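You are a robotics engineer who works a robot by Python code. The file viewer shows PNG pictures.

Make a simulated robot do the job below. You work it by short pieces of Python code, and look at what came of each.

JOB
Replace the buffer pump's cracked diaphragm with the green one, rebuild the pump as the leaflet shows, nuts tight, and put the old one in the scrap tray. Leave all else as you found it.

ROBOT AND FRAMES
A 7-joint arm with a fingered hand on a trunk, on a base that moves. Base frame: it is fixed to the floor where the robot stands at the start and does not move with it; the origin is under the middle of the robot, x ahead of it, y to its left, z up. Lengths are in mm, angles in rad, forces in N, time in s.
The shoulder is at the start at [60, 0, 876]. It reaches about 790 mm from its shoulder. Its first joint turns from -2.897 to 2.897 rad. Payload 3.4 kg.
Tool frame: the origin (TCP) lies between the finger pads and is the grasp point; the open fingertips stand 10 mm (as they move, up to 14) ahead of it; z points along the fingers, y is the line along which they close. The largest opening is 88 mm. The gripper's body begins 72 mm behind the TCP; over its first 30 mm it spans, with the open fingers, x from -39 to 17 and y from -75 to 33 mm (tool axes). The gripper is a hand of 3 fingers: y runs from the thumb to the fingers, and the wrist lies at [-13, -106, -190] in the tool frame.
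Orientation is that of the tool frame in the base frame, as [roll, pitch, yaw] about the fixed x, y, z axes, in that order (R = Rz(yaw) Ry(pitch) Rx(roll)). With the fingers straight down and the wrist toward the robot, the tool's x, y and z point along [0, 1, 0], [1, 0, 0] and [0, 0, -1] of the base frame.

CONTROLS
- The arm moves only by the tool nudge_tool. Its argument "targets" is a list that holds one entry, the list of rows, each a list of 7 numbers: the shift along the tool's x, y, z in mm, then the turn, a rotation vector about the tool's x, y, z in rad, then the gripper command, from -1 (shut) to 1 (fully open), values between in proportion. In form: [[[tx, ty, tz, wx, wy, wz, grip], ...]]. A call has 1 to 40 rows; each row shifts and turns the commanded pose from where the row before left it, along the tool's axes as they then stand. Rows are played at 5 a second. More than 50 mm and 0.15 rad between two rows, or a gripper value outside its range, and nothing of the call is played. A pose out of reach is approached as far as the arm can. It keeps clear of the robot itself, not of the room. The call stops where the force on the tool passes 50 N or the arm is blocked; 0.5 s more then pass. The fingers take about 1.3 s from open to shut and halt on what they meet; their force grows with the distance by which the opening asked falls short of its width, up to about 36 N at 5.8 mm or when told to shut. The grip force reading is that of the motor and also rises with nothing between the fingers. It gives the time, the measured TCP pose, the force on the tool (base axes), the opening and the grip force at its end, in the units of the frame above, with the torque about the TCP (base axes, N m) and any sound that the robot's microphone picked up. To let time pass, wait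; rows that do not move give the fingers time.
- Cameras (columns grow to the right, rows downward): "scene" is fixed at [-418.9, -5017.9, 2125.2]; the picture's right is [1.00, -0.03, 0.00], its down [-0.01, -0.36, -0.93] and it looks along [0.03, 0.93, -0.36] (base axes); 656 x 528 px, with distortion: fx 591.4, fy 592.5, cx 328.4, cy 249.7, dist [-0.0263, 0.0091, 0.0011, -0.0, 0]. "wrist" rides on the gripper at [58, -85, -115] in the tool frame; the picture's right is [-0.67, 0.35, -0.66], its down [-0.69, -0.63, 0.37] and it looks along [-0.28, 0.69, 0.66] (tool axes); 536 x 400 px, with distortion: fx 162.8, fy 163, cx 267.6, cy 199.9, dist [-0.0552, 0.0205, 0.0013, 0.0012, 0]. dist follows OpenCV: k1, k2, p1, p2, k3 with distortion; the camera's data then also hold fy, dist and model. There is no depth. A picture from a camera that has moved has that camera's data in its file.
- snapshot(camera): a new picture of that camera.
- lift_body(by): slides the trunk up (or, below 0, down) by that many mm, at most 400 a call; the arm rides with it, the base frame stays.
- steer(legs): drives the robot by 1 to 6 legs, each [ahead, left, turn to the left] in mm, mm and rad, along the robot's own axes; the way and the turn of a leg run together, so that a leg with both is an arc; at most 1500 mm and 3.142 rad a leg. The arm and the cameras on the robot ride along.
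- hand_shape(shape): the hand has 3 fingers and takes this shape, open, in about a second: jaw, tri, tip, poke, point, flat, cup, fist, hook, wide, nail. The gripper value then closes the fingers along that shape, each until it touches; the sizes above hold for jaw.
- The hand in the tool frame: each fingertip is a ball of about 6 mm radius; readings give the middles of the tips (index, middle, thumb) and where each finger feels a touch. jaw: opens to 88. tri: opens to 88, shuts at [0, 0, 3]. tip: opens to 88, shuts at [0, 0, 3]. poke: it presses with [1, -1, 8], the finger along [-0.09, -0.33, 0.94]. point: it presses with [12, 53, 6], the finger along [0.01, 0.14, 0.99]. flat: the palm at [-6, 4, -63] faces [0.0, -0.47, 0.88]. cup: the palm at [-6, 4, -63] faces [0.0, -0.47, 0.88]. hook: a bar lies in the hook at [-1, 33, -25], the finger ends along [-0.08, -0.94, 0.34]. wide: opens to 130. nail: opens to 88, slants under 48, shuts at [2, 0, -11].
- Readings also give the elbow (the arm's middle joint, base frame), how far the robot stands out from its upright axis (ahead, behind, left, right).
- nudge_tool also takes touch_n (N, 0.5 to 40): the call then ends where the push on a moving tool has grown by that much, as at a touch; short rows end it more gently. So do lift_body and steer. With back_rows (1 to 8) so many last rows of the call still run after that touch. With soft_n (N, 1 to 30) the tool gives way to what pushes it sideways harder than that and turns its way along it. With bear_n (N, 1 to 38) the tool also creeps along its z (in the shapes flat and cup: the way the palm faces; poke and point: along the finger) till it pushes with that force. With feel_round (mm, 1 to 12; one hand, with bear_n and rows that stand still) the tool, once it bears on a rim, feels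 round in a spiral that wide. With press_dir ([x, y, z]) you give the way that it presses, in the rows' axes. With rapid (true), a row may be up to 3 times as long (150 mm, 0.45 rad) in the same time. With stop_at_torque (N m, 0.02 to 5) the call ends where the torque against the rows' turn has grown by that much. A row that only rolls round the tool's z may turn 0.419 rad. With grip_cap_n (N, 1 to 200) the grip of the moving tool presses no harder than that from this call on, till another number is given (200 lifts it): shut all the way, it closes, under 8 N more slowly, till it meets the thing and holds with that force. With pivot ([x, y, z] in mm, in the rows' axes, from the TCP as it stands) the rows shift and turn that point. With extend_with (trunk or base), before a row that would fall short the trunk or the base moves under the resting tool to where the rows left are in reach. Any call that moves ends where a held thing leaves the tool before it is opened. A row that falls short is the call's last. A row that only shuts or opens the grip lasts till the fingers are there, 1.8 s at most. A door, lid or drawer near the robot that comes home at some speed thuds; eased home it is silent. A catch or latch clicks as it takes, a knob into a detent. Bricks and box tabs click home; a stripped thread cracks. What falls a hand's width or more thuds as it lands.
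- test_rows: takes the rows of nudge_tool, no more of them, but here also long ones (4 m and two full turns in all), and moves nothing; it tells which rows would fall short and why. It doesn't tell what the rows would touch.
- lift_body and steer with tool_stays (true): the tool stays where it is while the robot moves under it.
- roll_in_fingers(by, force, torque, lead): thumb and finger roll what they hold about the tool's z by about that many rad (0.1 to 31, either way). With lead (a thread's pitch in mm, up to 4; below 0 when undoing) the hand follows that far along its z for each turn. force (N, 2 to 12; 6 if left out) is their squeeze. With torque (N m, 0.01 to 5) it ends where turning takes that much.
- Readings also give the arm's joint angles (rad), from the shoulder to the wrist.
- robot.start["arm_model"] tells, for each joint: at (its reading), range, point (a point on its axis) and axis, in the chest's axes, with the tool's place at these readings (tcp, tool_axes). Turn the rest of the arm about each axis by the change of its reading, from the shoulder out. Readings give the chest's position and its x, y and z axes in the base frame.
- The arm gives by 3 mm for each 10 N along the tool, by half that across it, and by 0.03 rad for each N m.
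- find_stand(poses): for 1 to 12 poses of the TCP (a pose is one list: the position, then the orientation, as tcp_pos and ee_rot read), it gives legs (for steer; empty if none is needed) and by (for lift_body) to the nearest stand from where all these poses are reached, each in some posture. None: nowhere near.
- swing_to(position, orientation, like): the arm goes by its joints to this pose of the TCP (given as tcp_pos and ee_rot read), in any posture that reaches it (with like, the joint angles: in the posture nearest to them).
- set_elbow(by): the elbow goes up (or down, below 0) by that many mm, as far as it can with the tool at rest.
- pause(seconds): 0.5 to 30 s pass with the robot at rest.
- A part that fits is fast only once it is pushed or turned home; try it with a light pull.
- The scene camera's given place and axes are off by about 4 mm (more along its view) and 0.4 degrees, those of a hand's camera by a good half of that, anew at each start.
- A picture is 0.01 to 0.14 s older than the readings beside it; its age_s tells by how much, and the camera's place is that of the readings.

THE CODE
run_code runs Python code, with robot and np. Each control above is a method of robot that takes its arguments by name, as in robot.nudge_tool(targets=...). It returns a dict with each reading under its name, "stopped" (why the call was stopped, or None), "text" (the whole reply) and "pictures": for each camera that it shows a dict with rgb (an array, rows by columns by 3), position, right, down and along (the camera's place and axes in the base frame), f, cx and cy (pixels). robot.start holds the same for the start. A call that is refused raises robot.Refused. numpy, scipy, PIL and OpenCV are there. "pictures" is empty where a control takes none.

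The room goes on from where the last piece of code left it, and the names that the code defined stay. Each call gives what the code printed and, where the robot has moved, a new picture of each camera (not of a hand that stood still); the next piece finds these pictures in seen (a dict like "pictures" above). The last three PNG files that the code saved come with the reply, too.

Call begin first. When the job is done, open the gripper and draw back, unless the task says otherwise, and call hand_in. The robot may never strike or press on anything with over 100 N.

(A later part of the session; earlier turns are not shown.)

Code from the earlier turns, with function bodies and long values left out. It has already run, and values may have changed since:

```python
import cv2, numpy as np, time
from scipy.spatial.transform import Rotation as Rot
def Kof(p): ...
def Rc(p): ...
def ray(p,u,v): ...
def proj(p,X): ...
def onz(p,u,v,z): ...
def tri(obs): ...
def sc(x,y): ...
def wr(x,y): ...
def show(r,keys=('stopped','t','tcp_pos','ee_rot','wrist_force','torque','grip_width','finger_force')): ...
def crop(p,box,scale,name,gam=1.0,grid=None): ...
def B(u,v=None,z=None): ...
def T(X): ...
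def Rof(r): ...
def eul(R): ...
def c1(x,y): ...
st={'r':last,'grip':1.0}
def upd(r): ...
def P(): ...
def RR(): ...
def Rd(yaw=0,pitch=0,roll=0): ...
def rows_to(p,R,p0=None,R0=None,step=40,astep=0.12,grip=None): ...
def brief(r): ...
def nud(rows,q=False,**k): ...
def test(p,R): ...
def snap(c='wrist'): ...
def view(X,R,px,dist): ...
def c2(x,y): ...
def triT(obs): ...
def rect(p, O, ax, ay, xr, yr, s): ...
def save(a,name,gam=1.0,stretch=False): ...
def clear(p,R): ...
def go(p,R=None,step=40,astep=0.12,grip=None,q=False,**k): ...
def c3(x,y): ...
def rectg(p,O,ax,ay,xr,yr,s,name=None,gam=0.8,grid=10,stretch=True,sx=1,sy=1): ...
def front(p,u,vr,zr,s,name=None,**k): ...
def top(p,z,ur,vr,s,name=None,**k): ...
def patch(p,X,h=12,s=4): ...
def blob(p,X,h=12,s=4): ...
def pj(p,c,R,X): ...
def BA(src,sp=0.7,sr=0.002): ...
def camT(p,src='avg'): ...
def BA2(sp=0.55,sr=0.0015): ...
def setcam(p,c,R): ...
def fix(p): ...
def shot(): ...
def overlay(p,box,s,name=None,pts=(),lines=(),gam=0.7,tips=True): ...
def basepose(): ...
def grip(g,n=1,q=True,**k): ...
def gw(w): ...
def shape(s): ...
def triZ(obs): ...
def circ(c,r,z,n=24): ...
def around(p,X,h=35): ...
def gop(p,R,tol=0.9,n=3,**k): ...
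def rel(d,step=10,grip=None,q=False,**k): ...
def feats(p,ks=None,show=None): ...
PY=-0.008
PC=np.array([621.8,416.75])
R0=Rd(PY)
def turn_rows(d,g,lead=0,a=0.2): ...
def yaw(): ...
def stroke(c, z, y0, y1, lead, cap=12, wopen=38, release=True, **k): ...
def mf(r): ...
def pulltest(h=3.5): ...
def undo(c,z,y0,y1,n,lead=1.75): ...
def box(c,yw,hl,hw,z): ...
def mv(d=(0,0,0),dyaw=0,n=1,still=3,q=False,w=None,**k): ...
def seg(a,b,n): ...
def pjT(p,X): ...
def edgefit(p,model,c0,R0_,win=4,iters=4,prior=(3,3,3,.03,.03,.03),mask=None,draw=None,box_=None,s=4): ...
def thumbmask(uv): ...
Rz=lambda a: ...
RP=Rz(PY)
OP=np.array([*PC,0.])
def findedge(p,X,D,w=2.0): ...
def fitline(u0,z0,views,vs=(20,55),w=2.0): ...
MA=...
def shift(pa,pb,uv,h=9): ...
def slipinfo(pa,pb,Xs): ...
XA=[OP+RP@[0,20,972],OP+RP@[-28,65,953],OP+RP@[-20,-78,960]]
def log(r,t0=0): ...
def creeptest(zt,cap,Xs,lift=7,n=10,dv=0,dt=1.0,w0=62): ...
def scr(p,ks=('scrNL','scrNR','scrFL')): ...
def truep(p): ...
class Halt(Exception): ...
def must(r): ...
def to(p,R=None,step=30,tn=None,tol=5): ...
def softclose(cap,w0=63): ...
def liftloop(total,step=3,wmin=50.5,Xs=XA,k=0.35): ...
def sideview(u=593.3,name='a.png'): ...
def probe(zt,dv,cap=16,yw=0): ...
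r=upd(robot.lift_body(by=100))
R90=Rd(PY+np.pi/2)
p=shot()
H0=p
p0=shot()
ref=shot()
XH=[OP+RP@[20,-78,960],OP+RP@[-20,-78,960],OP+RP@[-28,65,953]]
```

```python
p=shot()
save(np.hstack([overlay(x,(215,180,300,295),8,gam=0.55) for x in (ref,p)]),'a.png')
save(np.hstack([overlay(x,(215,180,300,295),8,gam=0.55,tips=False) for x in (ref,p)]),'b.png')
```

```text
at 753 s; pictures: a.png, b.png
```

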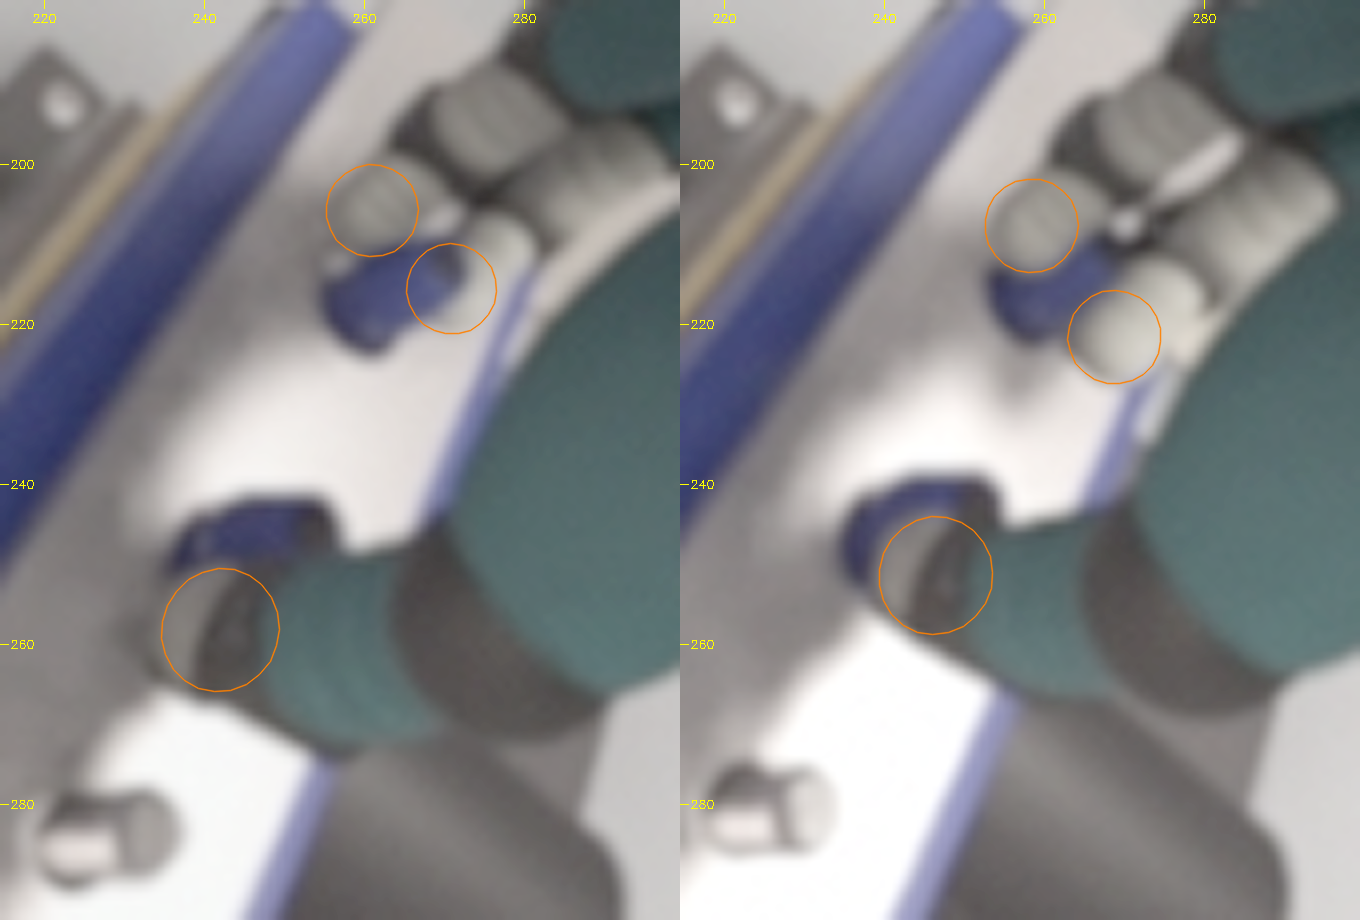

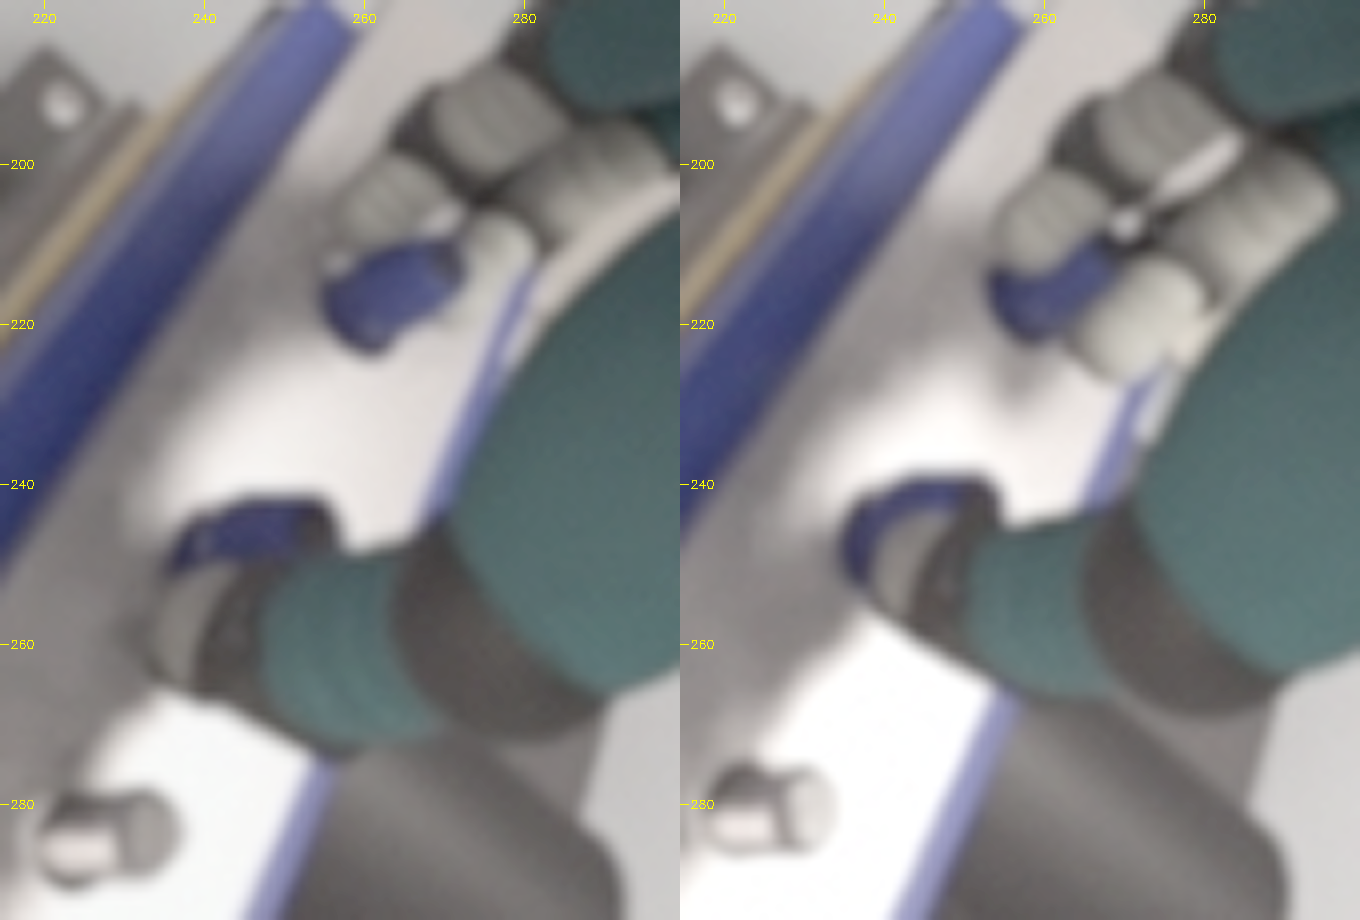

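```python
must(grip(gw(45),2));must(grip(gw(60),3))
to([*PC,1025],R90,step=8,tn=4)
to([*PC,1025],R0)
r=upd(robot.lift_body(by=-60));brief(r) if False else None
print(P())
```

```text
at [ 623.   416.  1023.9] yaw 1.560 w 59.8 0.1 F [0.3 0.4 0.4]
at [ 620.5  417.8 1026.8] yaw -0.008 w 59.8 0.1 F [0.4 0.7 1.4]
[621.125 418.208 967.4  ]
at 763 s; pictures: scene, wrist
```

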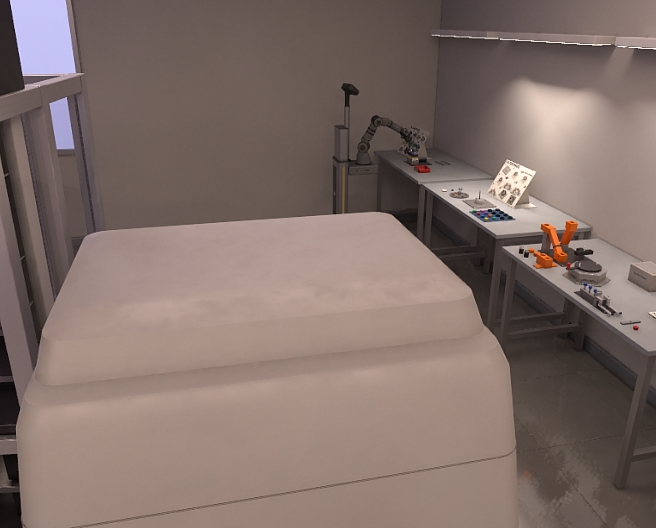

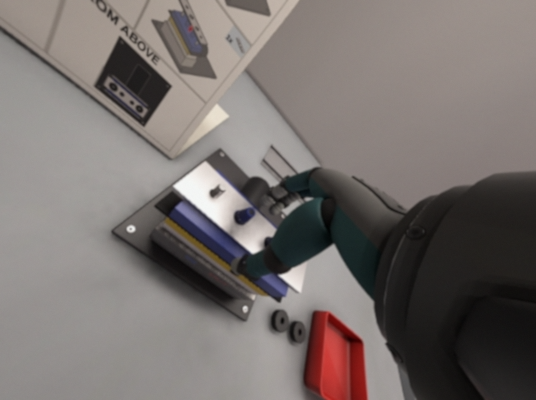

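```python
must(grip(gw(70),2,grip_cap_n=12))
to([PC[0]+0.2,417.0,945.5],R0,step=4,tn=4); gop([PC[0]+0.2,417.0,945.5],R0,tol=0.7,touch_n=4)
for w in (66.3,63.2,60.1,57,53.9):
    must(grip(gw(w),3));print(w,end=' ');log(st['r'])
r=upd(robot.pause(seconds=1));log(r)
```

```text
at [619.1 417.2 944.1] yaw -0.006 w 69.1 0.1 F [-0.1 -0.3  0.8]
stop None t 769.1 P [620.7 417.5 945.2] yaw -0.006 zax [ 0.005 -0.002 -1.   ] F [ 0.2  0.6 -0.1] M [-0.01  0.04 -0.02] w 69.1 ff 0.0 {}
66.3 t 769.8 F [ 0.1 -0.  -0.1] w 65.9 0.0 [[7.2, 38.8, 2.8], [-6.8, 39.3, 2.7], [0.5, -39.9, 3.2]] None
63.2 t 770.6 F [-0.2  0.1 -0.2] w 63.2 0.1 [[6.5, 36.8, 3.0], [-7.0, 36.9, 3.3], [-0.5, -37.8, 2.7]] None
60.1 t 771.9 F [ 0.1 -0.2  0.1] w 56.5 1.7 [[6.5, 32.8, 2.9], [-7.8, 33.8, 4.0], [-0.5, -33.9, 2.3]] [[6.8, 29.2, 2.8], [-6.5, 29.2, 2.2], [0.0, -28.5, 2.4]]
57 t 772.7 F [ 0.7 -0.1 -0.2] w 57.9 0.1 [[6.4, 34.0, 3.4], [-7.8, 33.8, 4.0], [-0.4, -35.0, 2.6]] [[7.5, 29.3, 4.0], [-6.7, 28.7, 3.2], [0.4, -29.1, 3.6]]
53.9 t 774.2 F [ 0.4 -0.   0.1] w 54.8 3.9 [[7.6, 33.3, 4.4], [-7.2, 32.7, 2.4], [0.4, -34.0, 3.4]] [[7.7, 28.9, 4.6], [-6.6, 27.8, 3.3], [1.0, -29.7, 3.6]]
t 775.2 F [ 0.4 -0.   0. ] w 54.9 6.7 [[7.2, 33.0, 3.8], [-7.2, 32.7, 2.4], [0.4, -34.0, 3.4]] [[6.9, 29.2, 4.0], [-7.4, 28.1, 3.2], [0.1, -29.0, 2.9]]
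at 775 s; pictures: scene, wrist
```

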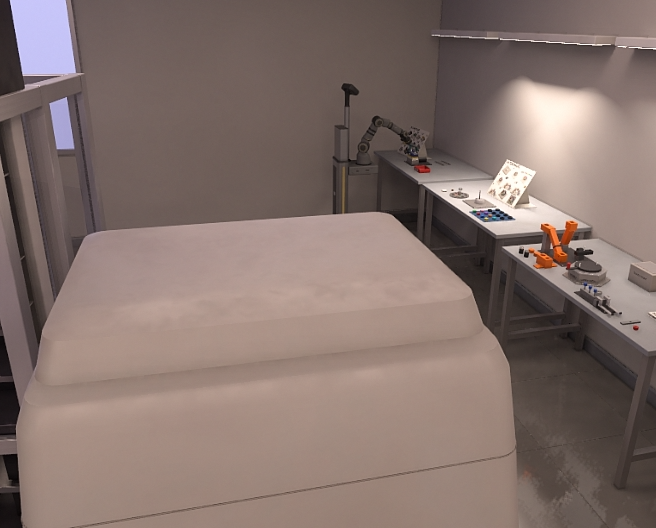

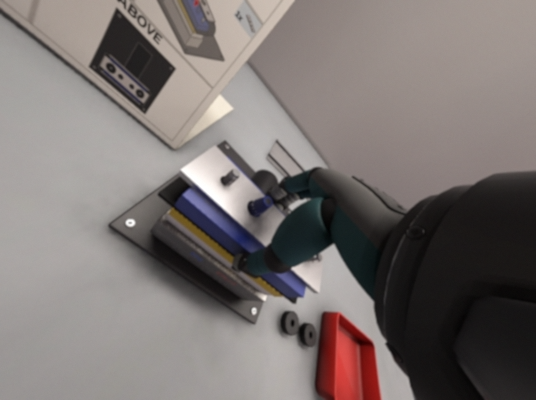

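```python
ref=shot();print(truep(ref),ref['tcp'])
ok=liftloop(30,wmin=52)
log(st['r'])
```

```text
[621.254 417.527] [620.482 418.251 944.464]
P [620.9 417.1 947. ] yaw -0.008 F [ 0.5  0.  -2.3] M [0. 0. 0.] w 54.7 [-1.33 -0.17] dn 1.2 | [-0.83  0.5 ] dn 1.3 | [ 0.5  -0.33] dn -0.5 None
P [621.6 416.8 949.8] yaw -0.008 F [ 0.5  0.4 -2.6] M [-0.02  0.01  0.04] w 53.3 [-3.17  1.33] dn 3.7 | [-2.17  2.17] dn 4.2 | [-1.83  0.5 ] dn 2.0 None
P [621.4 416.  952.2] yaw -0.008 F [ 0.9 -0.4 -1.5] M [-0.01  0.01 -0.04] w 50.8 [-7.33  3.  ] dn 8.6 | [-3.67  3.67] dn 7.1 | [-8.   -0.33] dn 8.8 None
t 779.8 F [ 0.9 -0.4 -1.5] w 50.8 1.1 [[8.0, 32.1, 3.5], [-7.8, 32.0, 4.6], [0.5, -31.8, 1.1]] [[7.7, 29.6, 2.6], [-7.2, 29.9, 2.7], [-0.1, -28.2, 2.2]]
at 780 s; pictures: scene, wrist
```

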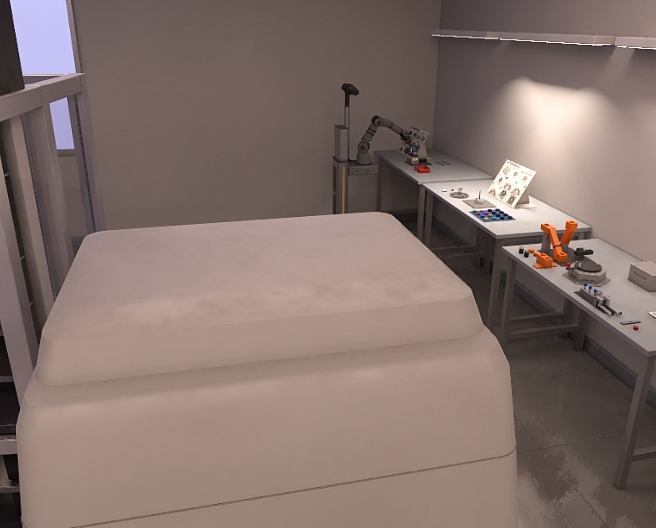

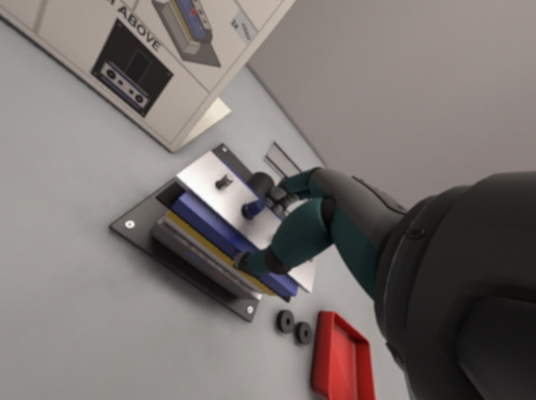

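```python
must(grip(gw(70),3))
def fric(cap,zt=953):
    gop([PC[0]+0.2,417.0,zt],R0,tol=1,touch_n=4,step=4,n=1)
    must(grip(gw(63),1,grip_cap_n=cap)); must(grip(-1,6));log(st['r'])
    for i in range(7):
        r=mv([0,0,-1.5],n=1,still=3,q=True,touch_n=25)
        print('   z',P()[2].round(1),'F',mf(r).round(1),'w',r['grip_width'],r['finger_force'],np.array(r['fingertips'])[:,1:].ravel())
        if r['stopped'] or mf(r)[2]>20: break
    mv([0,0,min(5,mf(r)[2]*0.3)],q=True)
    must(grip(gw(70),3))
fric(7);fric(12)
```

```text
stop None t 782.6 P [622.6 418.6 953.4] yaw -0.008 zax [ 0.003 -0.001 -1.   ] F [-0.8 -0.1  0.1] M [0.02 0.02 0.  ] w 72.4 ff 0.0 {}
t 785.9 F [0.4 0.  0.1] w 55.1 6.8 [[7.4, 31.7, 4.1], [-7.2, 31.5, 2.6], [0.3, -35.2, 3.0]] [[7.2, 28.3, 3.5], [-6.6, 27.8, 2.4], [0.6, -29.8, 3.5]]
   z 952.0 F [1.5 0.7 1.8] w 55.2 7.2 [ 31.7   4.1  31.5   2.6 -34.9   3.4]
   z 951.6 F [1.7 1.1 4.4] w 55.2 7.2 [ 31.7   4.1  31.5   2.6 -34.9   3.4]
   z 951.9 F [2.1 1.6 6.7] w 54.9 6.8 [ 31.5   3.8  31.5   2.6 -34.1   2.6]
   z 950.8 F [1.4 1.  7.6] w 54.9 7.1 [ 31.5   3.8  31.5   2.6 -34.1   2.6]
   z 949.8 F [1.3 0.2 8.4] w 54.9 6.9 [ 31.5   3.8  31.5   2.6 -34.1   2.6]
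   z 947.5 F [0.6 0.5 8.8] w 54.9 7.6 [ 31.5   3.8  31.5   2.6 -34.5   2.6]
   z 946.4 F [1.1 0.5 8.9] w 54.9 7.1 [ 31.5   3.8  31.5   2.6 -33.6   3.3]
stop None t 798.6 P [621.8 416.8 952.4] yaw -0.016 zax [ 0.001  0.002 -1.   ] F [0.7 0.3 0.4] M [ 0.01 -0.06 -0.01] w 71.0 ff 0.0 {}
t 801.9 F [ 0.1 -0.   0. ] w 52.1 12.1 [[8.1, 31.7, 2.9], [-6.5, 31.5, 2.7], [-0.3, -34.4, 2.1]] [[7.8, 27.7, 3.6], [-6.7, 27.7, 3.2], [0.6, -30.0, 2.1]]
   z 951.6 F [ 0.3 -0.6 -0. ] w 51.8 12.3 [ 31.7   2.9  31.5   2.7 -34.4   2.1]
   z 951.3 F [ 0.5 -1.3  2.4] w 51.8 12.1 [ 32.    3.   31.5   2.7 -34.4   2.1]
   z 952.6 F [-0.4 -1.5  5.8] w 51.8 12.0 [ 32.    3.   30.9   2.9 -34.4   2.1]
   z 952.4 F [-0.3 -2.   8.4] w 51.8 12.0 [ 32.    3.   30.9   2.9 -34.4   2.1]
   z 952.1 F [ 0.3 -2.4 10.4] w 51.8 11.9 [ 32.    3.   30.9   2.9 -34.4   2.1]
   z 950.1 F [ 0.1 -2.9 12.6] w 51.7 12.0 [ 31.2   3.2  30.9   2.9 -34.4   2.1]
   z 948.7 F [ 1.2 -3.5 14.2] w 51.8 12.1 [ 32.    3.5  31.4   1.6 -34.4   2.1]
at 812 s; pictures: scene, wrist
```

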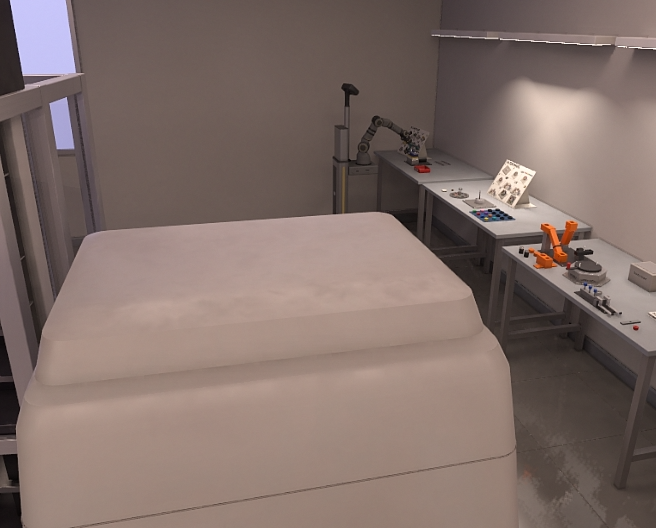

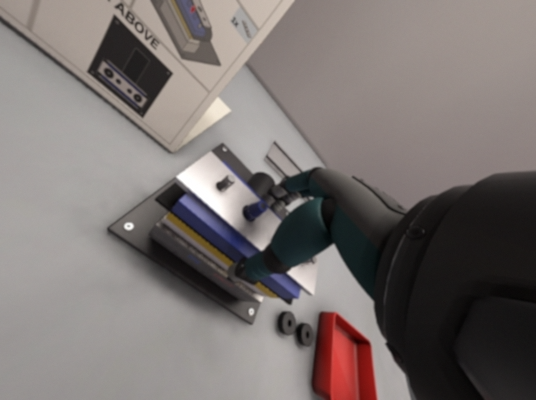

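```python
gop([PC[0]+0.2,417.0,951.3],R0,tol=0.7,touch_n=4,step=4)
must(grip(gw(63),1,grip_cap_n=10)); must(grip(-1,6));log(st['r'])
ref=shot();print(truep(ref),ref['tcp'])
ok=liftloop(30,wmin=50)
log(st['r'])
```

```text
stop None t 814.8 P [621.5 416.9 951.5] yaw -0.006 zax [-0.006  0.    -1.   ] F [0.8 0.5 0. ] M [ 0.02 -0.    0.  ] w 70.3 ff 0.0 {}
t 818.0 F [ 0.3 -0.2  0.1] w 52.1 9.8 [[6.6, 31.4, 4.4], [-8.1, 30.5, 3.5], [-0.2, -32.4, 2.7]] [[6.6, 28.5, 4.7], [-8.2, 27.9, 3.3], [0.1, -29.5, 3.2]]
[622.798 417.353] [621.486 417.126 950.043]
P [621.4 416.9 952.9] yaw -0.005 F [ 0.8 -0.7 -3. ] M [-0.   -0.01 -0.02] w 51.8 [-0.33  0.17] dn 0.4 | [-0.17  0.83] dn 1.1 | [0.17 0.  ] dn -0.2 None
P [623.1 416.6 955.6] yaw -0.006 F [ 1.2 -0.1 -3.2] M [-0.   -0.02 -0.01] w 49.4 [-1.    0.83] dn 1.5 | [-0.83  1.  ] dn 2.0 | [-1.33  0.5 ] dn 1.5 None
t 820.5 F [ 1.2 -0.1 -3.2] w 49.4 10.0 [[7.5, 31.2, 2.8], [-6.8, 29.1, 2.7], [0.9, -32.4, 2.6]] [[7.8, 27.9, 2.8], [-8.4, 28.0, 2.6], [0.4, -30.5, 2.2]]
at 820 s; pictures: scene, wrist
```

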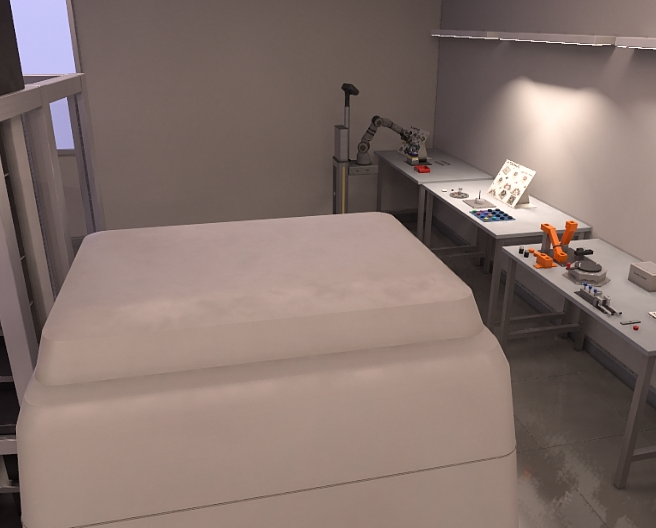

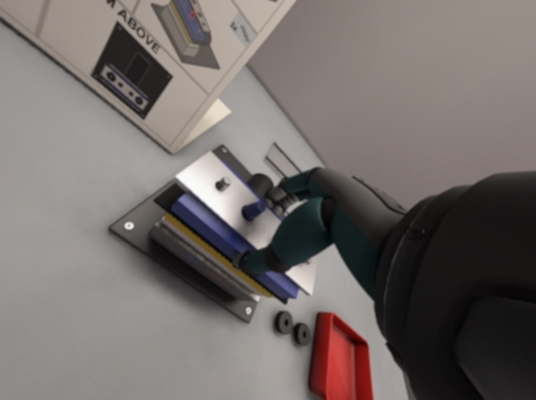

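```python
for i in range(8):
    r=upd(robot.pause(seconds=0.6));log(r);print('     ',r['wrist_force'],r['torque'],slipinfo(ref,shot(),XA))
    if mf(r)[2]>-1: break
```

```text
t 821.0 F [ 1.8  0.2 -2.9] w 49.4 9.5 [[7.5, 31.2, 2.8], [-7.5, 30.3, 3.4], [0.9, -32.4, 2.6]] [[7.8, 28.3, 3.0], [-7.7, 28.0, 2.6], [-0.1, -30.2, 2.1]]
      [1.8, 1.2, -3.1] [0.03, 0.01, -0.04] [-0.83  0.67] dn 1.2 | [-0.83  0.83] dn 1.8 | [-1.33  0.33] dn 1.5
t 821.6 F [ 2.1  0.  -2.7] w 49.5 10.0 [[7.5, 31.2, 2.8], [-7.5, 30.3, 3.4], [0.9, -32.4, 2.6]] [[8.0, 28.3, 3.3], [-7.8, 27.8, 3.0], [-0.1, -30.2, 1.6]]
      [1.7, 0.7, -2.7] [-0.03, -0.03, -0.02] [-0.83  0.67] dn 1.2 | [-0.83  0.83] dn 1.8 | [-1.33  0.33] dn 1.5
t 822.2 F [ 1.9  0.6 -2.5] w 49.5 9.3 [[7.5, 31.2, 2.8], [-7.5, 30.3, 3.4], [0.9, -32.4, 2.6]] [[8.1, 27.8, 3.6], [-8.5, 28.5, 3.4], [-0.1, -29.8, 1.9]]
      [1.9, 0.9, -2.9] [-0.03, 0.01, -0.05] [-0.83  0.67] dn 1.2 | [-0.83  0.83] dn 1.8 | [-1.33  0.33] dn 1.5
t 822.9 F [ 2.   0.7 -2.8] w 49.5 10.2 [[7.5, 31.2, 2.8], [-7.5, 30.3, 3.4], [0.9, -32.4, 2.6]] [[8.2, 27.8, 3.5], [-8.1, 28.0, 3.2], [0.1, -30.7, 2.0]]
      [1.9, 1.0, -2.8] [-0.03, -0.06, -0.07] [-0.83  0.67] dn 1.2 | [-0.83  0.83] dn 1.8 | [-1.33  0.33] dn 1.5
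t 823.5 F [ 2.2  0.4 -2.6] w 49.5 9.9 [[7.5, 31.2, 2.8], [-7.5, 30.3, 3.4], [0.9, -32.4, 2.6]] [[8.1, 28.4, 3.8], [-8.0, 27.9, 3.1], [0.0, -30.2, 1.5]]
      [1.8, 0.5, -4.1] [-0.03, 0.01, -0.09] [-0.83  0.67] dn 1.2 | [-0.83  0.83] dn 1.8 | [-1.33  0.33] dn 1.5
t 824.0 F [ 2.3  0.4 -2.9] w 49.5 10.0 [[7.5, 31.2, 2.8], [-7.5, 30.3, 3.4], [0.9, -32.4, 2.6]] [[7.7, 27.8, 3.5], [-7.9, 27.9, 2.1], [0.1, -30.1, 1.9]]
      [2.3, 0.7, -2.6] [0.0, 0.0, -0.05] [-0.83  0.67] dn 1.2 | [-0.83  0.83] dn 1.8 | [-1.33  0.33] dn 1.5
t 824.6 F [ 1.7  0.6 -3. ] w 49.5 10.3 [[7.5, 31.2, 2.8], [-7.5, 30.3, 3.4], [0.9, -32.4, 2.6]] [[7.9, 28.0, 2.5], [-7.6, 28.7, 2.2], [-0.1, -30.1, 1.9]]
      [2.0, 1.5, -2.2] [-0.01, 0.0, -0.01] [-0.83  0.67] dn 1.2 | [-0.83  0.83] dn 1.8 | [-1.33  0.33] dn 1.5
t 825.2 F [ 1.9  0.2 -3.1] w 49.5 9.9 [[7.5, 31.2, 2.8], [-7.5, 30.3, 3.4], [0.9, -32.4, 2.6]] [[8.0, 27.9, 2.7], [-7.9, 28.3, 3.3], [0.6, -30.0, 1.8]]
      [1.9, 1.0, -3.0] [0.0, -0.01, -0.02] [-0.83  0.67] dn 1.2 | [-0.83  0.83] dn 1.8 | [-1.33  0.33] dn 1.5
at 825 s; pictures: scene, wrist
```

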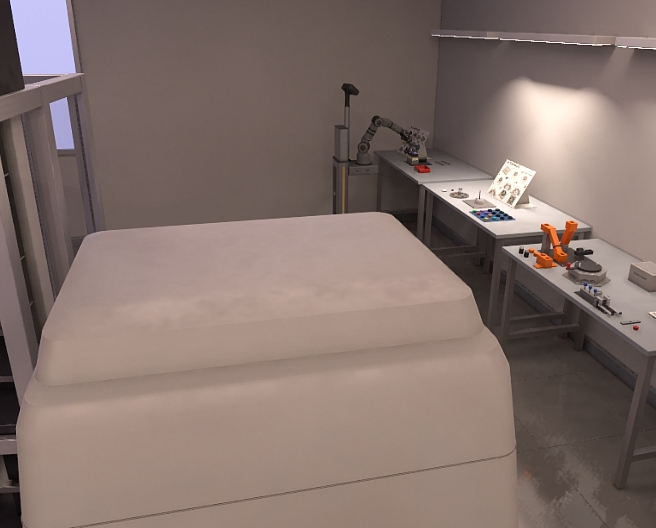

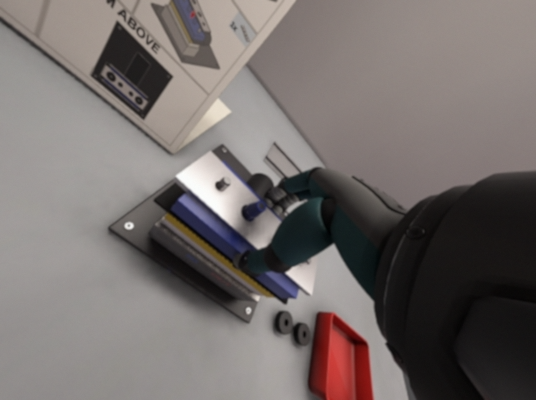

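```python
r=mv([1.3,0.3,0]);r=mv([0.5*mf(r)[0],0,0])
ok=liftloop(27,wmin=44,k=0.5)
log(st['r'])
```

```text
P [623.5 416.6 956.9] yaw -0.006 z [-0.006  0.   ] F [-0.  -0.3 -2.8] M [-0.01  0.    0.03] w 48.8 10.1 {} 
P [623.5 416.6 956.8] yaw -0.005 z [-0.006  0.   ] F [ 0.3 -0.6 -2.6] M [-0.01  0.01 -0.01] w 48.7 9.8 {} 
P [623.9 415.9 960.4] yaw -0.006 F [ 0.5 -1.7 -3.4] M [-0.02 -0.03 -0.01] w 48.5 [0.17 2.67] dn 1.3 | [0.   1.67] dn 2.0 | [-5.5   0.83] dn 6.3 None
P [624.3 417.  962.1] yaw -0.006 F [ 0.   2.  -3.2] M [ 0.02 -0.02 -0.05] w 47.6 [-0.83  4.17] dn 3.2 | [1.   2.83] dn 2.4 | [-7.5   0.83] dn 8.6 stopped in row 4: the force on the tool changed by as much a
t 829.5 F [ 0.   2.  -3.2] w 47.6 9.8 [[7.5, 29.1, 3.2], [-7.0, 29.4, 3.0], [1.1, -30.4, 2.7]] [[8.3, 28.0, 2.7], [-5.2, 28.2, 5.7], [1.0, -29.8, 2.8]]
at 829 s; pictures: scene, wrist
```

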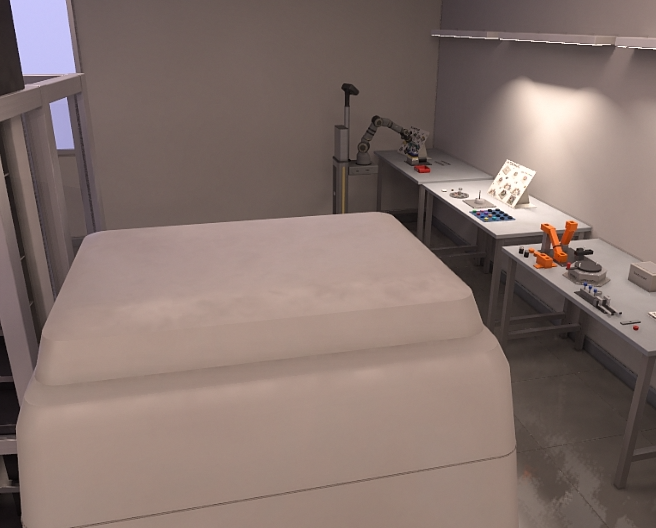

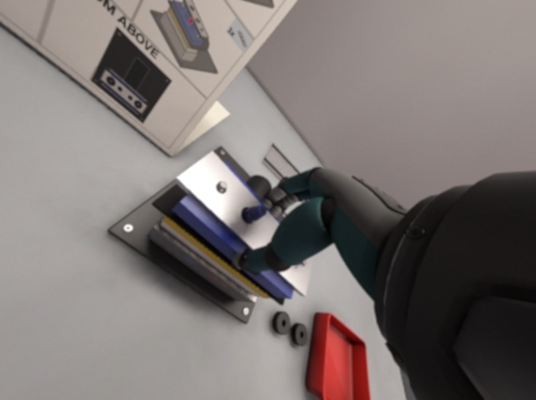

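```python
for i in range(9):
    r=mv([0,0,-2.5],n=2,still=3,touch_n=6)
    if mf(r)[2]>1: break
must(grip(gw(70),3))
to([*PC,1010],R0,step=10,tn=4)
to([670,410,1000],Rd(0)); p1=shot()
to([690,380,1010],Rd(0,-0.3)); p2=shot()
to([690,290,1010],Rd(0,-0.3)); p3=shot()
a=top(p2,960,(595,650),(440,500),10,grid=5);b=top(p3,960,(595,650),(335,395),10,grid=5)
save(np.hstack([a,b]),'a.png')
```

```text
P [623.3 417.2 959.8] yaw -0.006 z [-0.008 -0.001] F [ 0.1  0.1 -1.2] M [-0.02 -0.02  0.  ] w 46.0 9.5 {} 
P [623.4 417.7 957.5] yaw -0.005 z [-0.008  0.   ] F [0.8 2.  1.5] M [-0.04  0.08  0.02] w 45.7 10.2 {} 
at [ 621.1  417.8 1008.5] yaw -0.005 w 70.8 0.1 F [-0.8 -1.   0. ]
at [ 672.6  407.1 1001.6] yaw -0.003 w 70.9 0.1 F [ 0.3  0.4 -0.6]
at [ 689.3  379.6 1009.8] yaw 0.008 w 70.9 0.1 F [-0.5 -0.6 -0.4]
at [ 686.7  289.8 1012.5] yaw -0.005 w 70.9 0.1 F [-0.   1.4 -0.1]
at 840 s; pictures: scene, wrist, a.png
```

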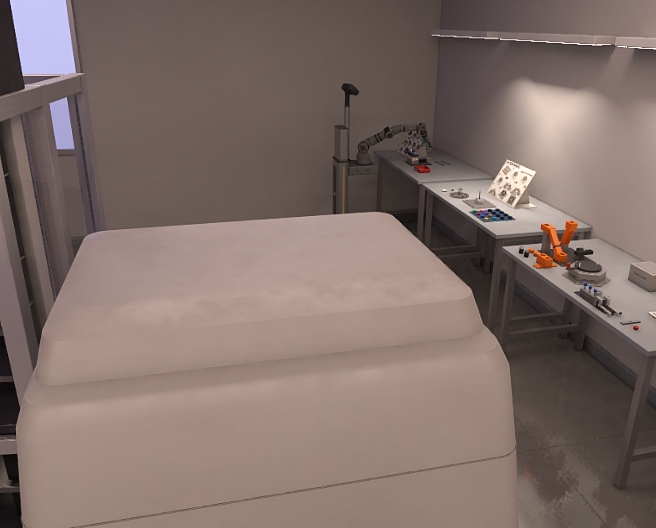

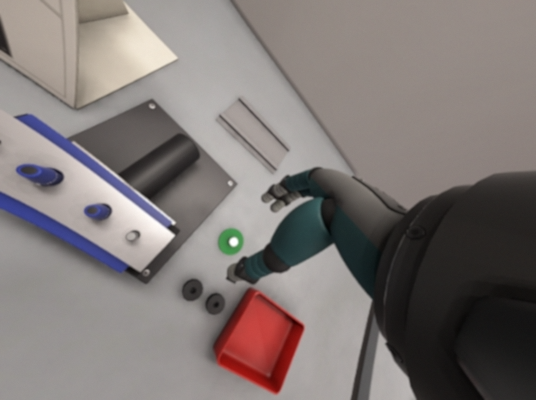

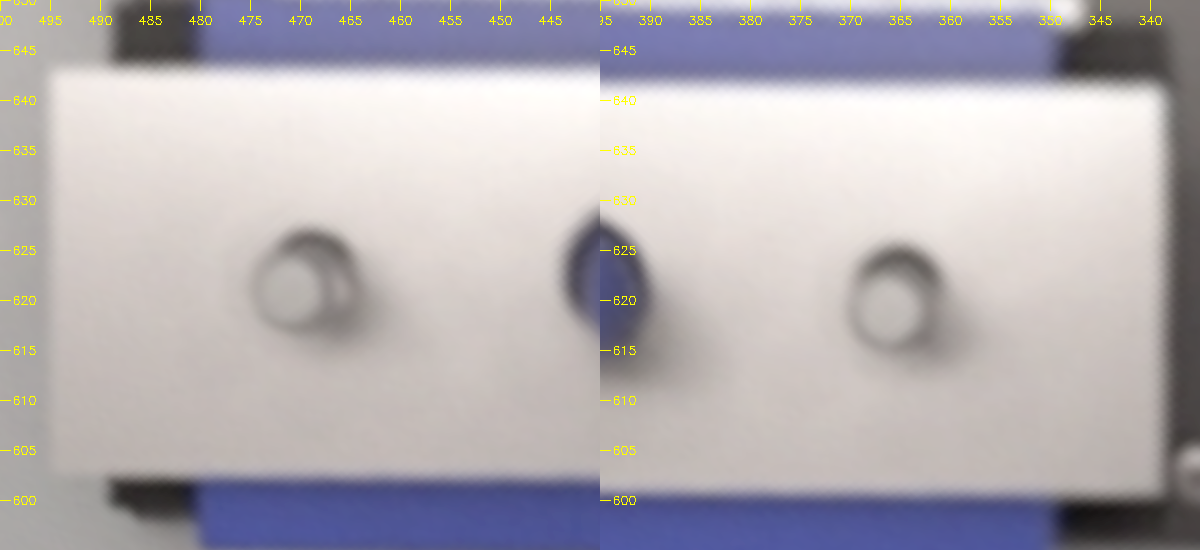

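```python
to([*PC,1015],R0)
def setgrip(zt,cap,c=None,R=None,w0=63,dv=0.25):
    c=PC if c is None else c; R=R0 if R is None else R
    tgt=[c[0]+0.2,c[1]+dv,zt]
    to([tgt[0],tgt[1],zt+18],R,step=12,tn=4); to(tgt,R,step=4,tn=4); gop(tgt,R,tol=0.7,touch_n=4)
    must(grip(gw(w0),1,grip_cap_n=cap)); must(grip(-1,6));log(st['r'])
setgrip(949.5,12)
ref=shot();print(truep(ref),ref['tcp'])
r=mv([0,0,28],n=1,still=3);p=shot();log(r);print(slipinfo(ref,p,XA))
save(np.hstack([overlay(x,(140,130,340,320),3.4,tips=False) for x in (ref,p)]),'a.png')
```

```text
at [ 623.5  417.9 1012.4] yaw -0.012 w 70.9 0.0 F [0.  0.2 0. ]
at [621.  420.2 968.3] yaw -0.005 w 70.9 0.0 F [-0.5 -0.1  0.3]
at [623.  413.1 947.9] yaw -0.013 w 70.9 0.1 F [-0.1 -1.1 -0.1]
stop None t 847.9 P [621.5 417.6 948.7] yaw -0.012 zax [ 0.001 -0.006 -1.   ] F [0.2 0.1 0.1] M [-0.02  0.01  0.03] w 70.9 ff 0.1 {}
t 851.1 F [ 0.6 -0.2 -0.1] w 55.3 12.1 [[8.0, 32.8, 4.1], [-6.8, 33.2, 2.8], [-0.3, -32.7, 2.9]] [[7.3, 28.8, 3.8], [-7.2, 28.8, 2.9], [-0.6, -29.1, 3.4]]
[622.015 418.139] [621.899 417.467 948.532]
P [623.2 419.7 975. ] yaw -0.009 z [0.004 0.001] F [-0.6  0.5 -4.2] M [-0.01 -0.03  0.  ] w 45.3 11.9 {} 
t 852.3 F [-0.6  0.5 -4.2] w 45.3 11.9 [[7.1, 27.8, 3.2], [-6.6, 29.0, 3.8], [0.2, -30.1, 2.7]] [[6.6, 27.2, 4.1], [-7.2, 28.0, 7.0], [0.6, -30.3, 2.3]]
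[-0.17  5.  ] dn 2.9 | [2.17 2.33] dn 0.7 | [-7.83  2.83] dn 8.9
at 852 s; pictures: scene, wrist, a.png
```

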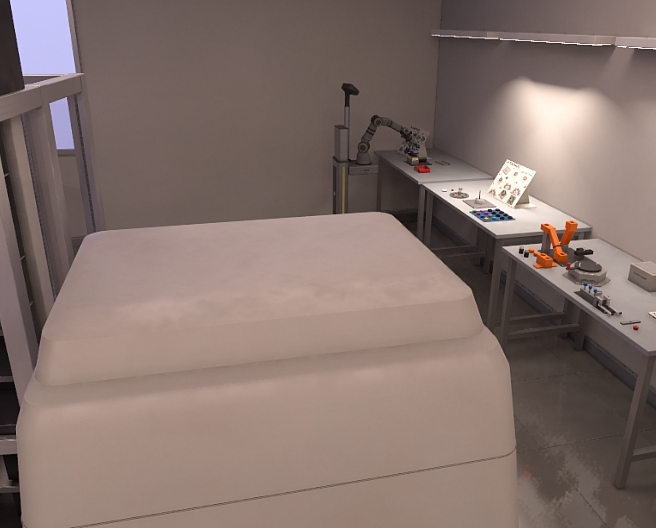

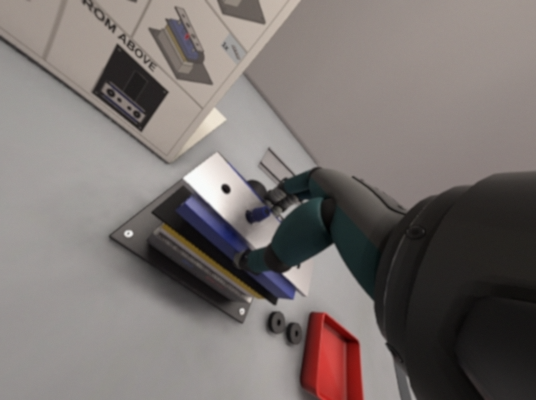

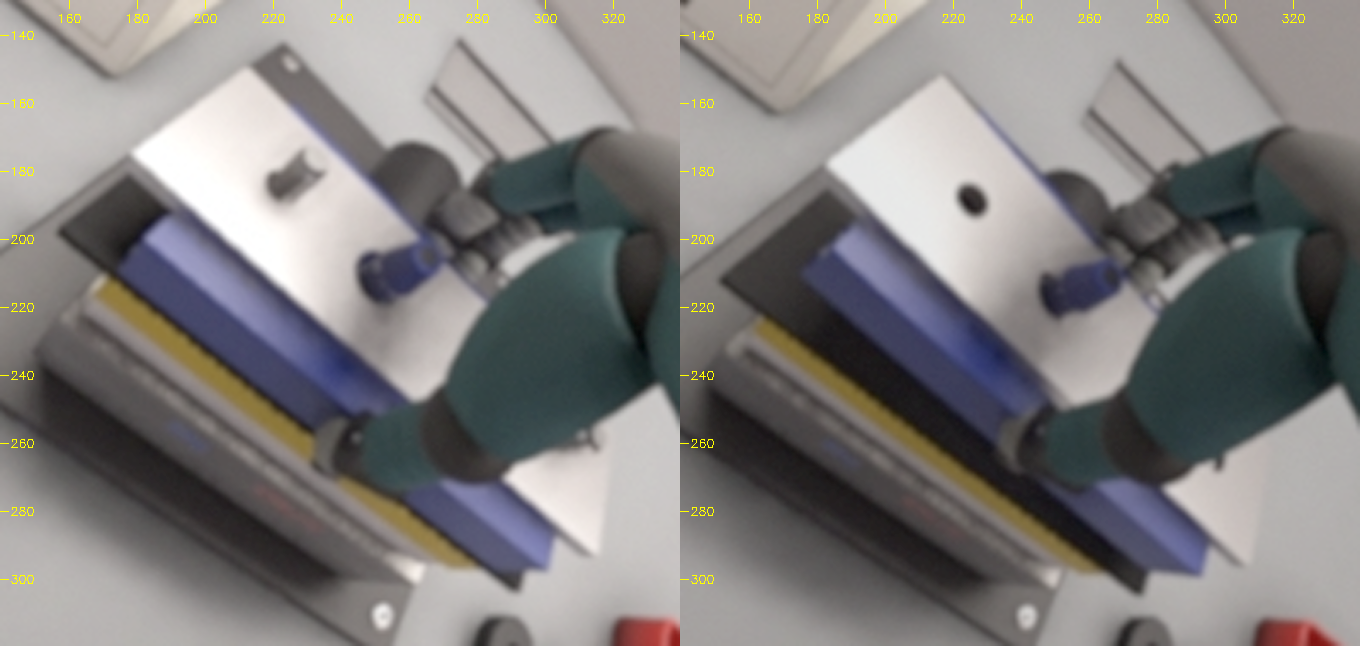

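```python
p=shot();log(st['r'])
Rt=Rot.from_rotvec([0.06,0,0]).as_matrix()@Rz(PY)
for dz in (20,23):
    c,R,rms,a=edgefit(p,MA,[*PC,934+dz],Rt,win=3,iters=6,prior=(2,2,4,.05,.02,.02),mask=thumbmask,draw=True,s=5);print((c-[*PC,934]).round(1),Rot.from_matrix(R).as_rotvec().round(3),rms)
save(a,'a.png')
```

```text
t 852.3 F [-0.6  0.5 -4.2] w 45.3 11.9 [[7.1, 27.8, 3.2], [-6.6, 29.0, 3.8], [0.2, -30.1, 2.7]] [[6.6, 27.2, 4.1], [-7.2, 28.0, 7.0], [0.6, -30.3, 2.3]]
[-0.4  0.4 21.9] [ 0.081  0.013 -0.01 ] 0.18367241032318168
[-0.4  0.4 21.9] [ 0.081  0.013 -0.01 ] 0.1876088021966606
at 852 s; pictures: a.png
```

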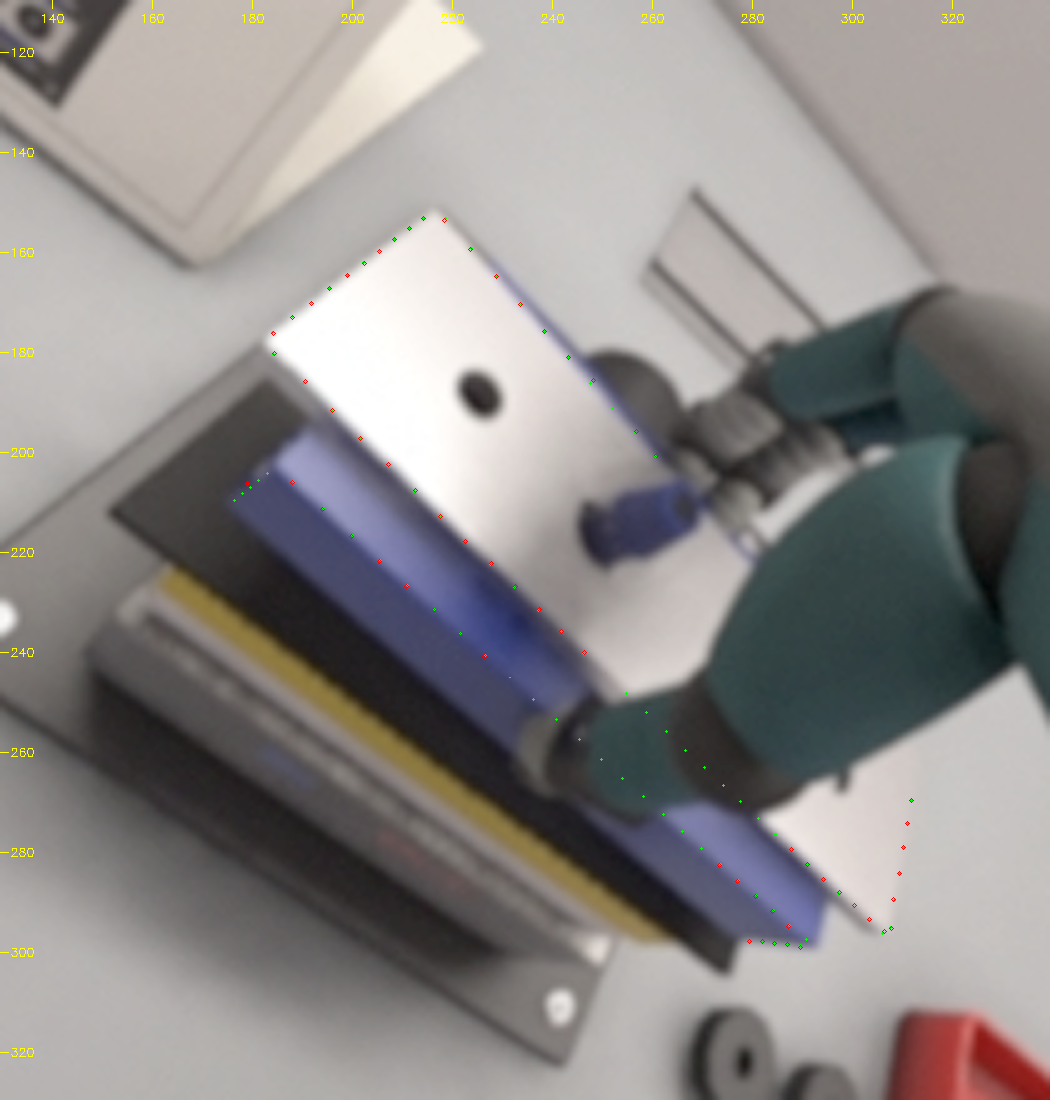

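```python
HP={'c':None}
def track(model,mask=thumbmask,first=None,q=False,prior=(2,2,3,.03,.02,.02),win=3):
    p=shot()
    if first is not None: HP['c']=p['R'].T@(first[0]-p['tcp']);HP['R']=p['R'].T@first[1]
    c,R,rms,a=edgefit(p,model,p['tcp']+p['R']@HP['c'],p['R']@HP['R'],win=win,iters=6,prior=prior,mask=mask,draw=True,s=5)
    HP['c']=p['R'].T@(c-p['tcp']);HP['R']=p['R'].T@R;HP['a']=a;HP['p']=p;HP['w']=(c,R)
    if not q: print('   plate',(c-[*PC,0]).round(1),Rot.from_matrix(R).as_rotvec().round(3),'| in tool',HP['c'].round(1),Rot.from_matrix(Rd(0)@HP['R']).as_rotvec().round(3),'rms %.2f'%rms)
    return c,R
track(MA,first=(c,R))
for i in range(3):
    r=mv([0,0,0],w=[-0.027,0,0],n=1,still=3);track(MA)
log(st['r'])
```

```text
plate [ -0.5   0.4 955.9] [ 0.082  0.014 -0.009] | in tool [-2.  -1.8 18.6] [ 0.081  0.018 -0.001] rms 0.21
P [623.3 420.2 974.8] yaw -0.008 z [ 0.006 -0.027] F [ 0.9  2.1 -6.2] M [ 0.03 -0.03  0.05] w 45.2 12.0 {} 
   plate [  0.1   1.3 956. ] [ 0.079  0.011 -0.006] | in tool [-1.4 -1.4 19. ] [0.105 0.017 0.001] rms 0.20
P [623.4 420.  975. ] yaw -0.008 z [ 0.007 -0.052] F [ 0.7  2.9 -6.7] M [ 0.01 -0.02  0.05] w 45.2 12.5 {} 
   plate [ -0.3   1.2 956.5] [ 0.086  0.015 -0.004] | in tool [-0.5 -1.8 18.8] [0.139 0.022 0.003] rms 0.13
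P [622.9 420.  975.1] yaw -0.004 z [ 0.    -0.078] F [ 1.5  2.4 -7.2] M [ 0.06 -0.03  0.04] w 44.9 12.2 {} 
   plate [ -0.3   2.  956.7] [0.086 0.022 0.005] | in tool [ 0.  -1.7 19. ] [0.165 0.023 0.009] rms 0.22
t 854.9 F [ 1.5  2.4 -7.2] w 44.9 12.2 [[6.9, 28.8, 3.9], [-6.6, 29.0, 3.8], [0.4, -30.1, 3.3]] [[6.7, 28.4, 4.1], [-5.7, 27.6, 6.8], [1.7, -30.7, 2.5]]
at 855 s; pictures: scene, wrist
```

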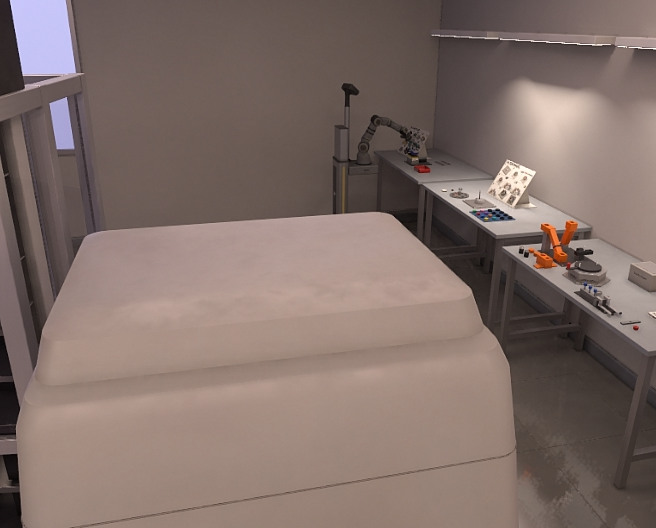

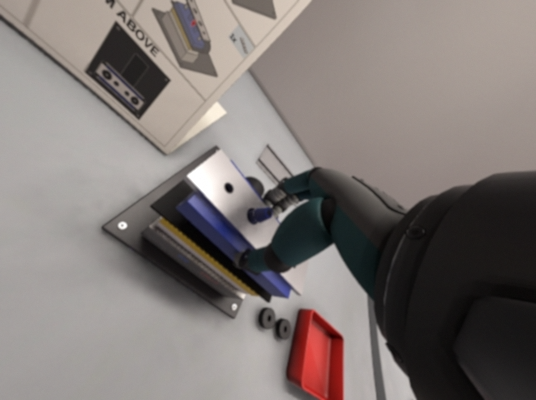

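```python
for i in range(4):
    r=mv([0.3,0.5,-1.5] if i==0 else [0,0,-1.5],still=3);track(MA)
log(st['r'])
```

```text
P [623.1 420.  974.9] yaw -0.006 z [ 0.002 -0.079] F [ 0.5  2.1 -5.6] M [-0.01 -0.03  0.04] w 44.9 12.0 {} 
   plate [ -0.3   2.  956.8] [0.087 0.027 0.004] | in tool [ 0.  -2.  18.8] [0.166 0.029 0.009] rms 0.17
P [622.8 418.7 975. ] yaw -0.006 z [ 0.002 -0.079] F [ 0.7  1.9 -3. ] M [-0.   -0.01  0.03] w 44.9 11.7 {} 
   plate [ -0.5   0.7 956.1] [0.065 0.029 0.001] | in tool [-0.4 -2.  18.5] [0.144 0.031 0.006] rms 0.18
P [623.  418.5 973.4] yaw -0.006 z [ 0.002 -0.081] F [ 0.6  1.4 -2.5] M [0.05 0.03 0.01] w 44.9 11.9 {} 
   plate [ -0.5   0.3 953.8] [ 0.038  0.01  -0.021] | in tool [-0.4 -1.5 19. ] [ 0.118  0.013 -0.015] rms 0.19
P [623.1 418.7 971.4] yaw -0.006 z [ 0.002 -0.079] F [ 0.6  1.5 -2.2] M [ 0.03 -0.02  0.03] w 44.9 12.3 {} 
   plate [ -0.2   0.7 952.5] [ 0.05   0.007 -0.025] | in tool [-0.2 -1.3 19.2] [ 0.129  0.01  -0.019] rms 0.21
t 858.6 F [ 0.6  1.5 -2.2] w 44.9 12.3 [[6.9, 28.8, 3.9], [-7.3, 28.9, 4.1], [0.4, -30.1, 3.3]] [[6.9, 28.7, 4.0], [-7.7, 27.7, 6.5], [0.6, -30.8, 2.6]]
at 859 s; pictures: scene, wrist
```

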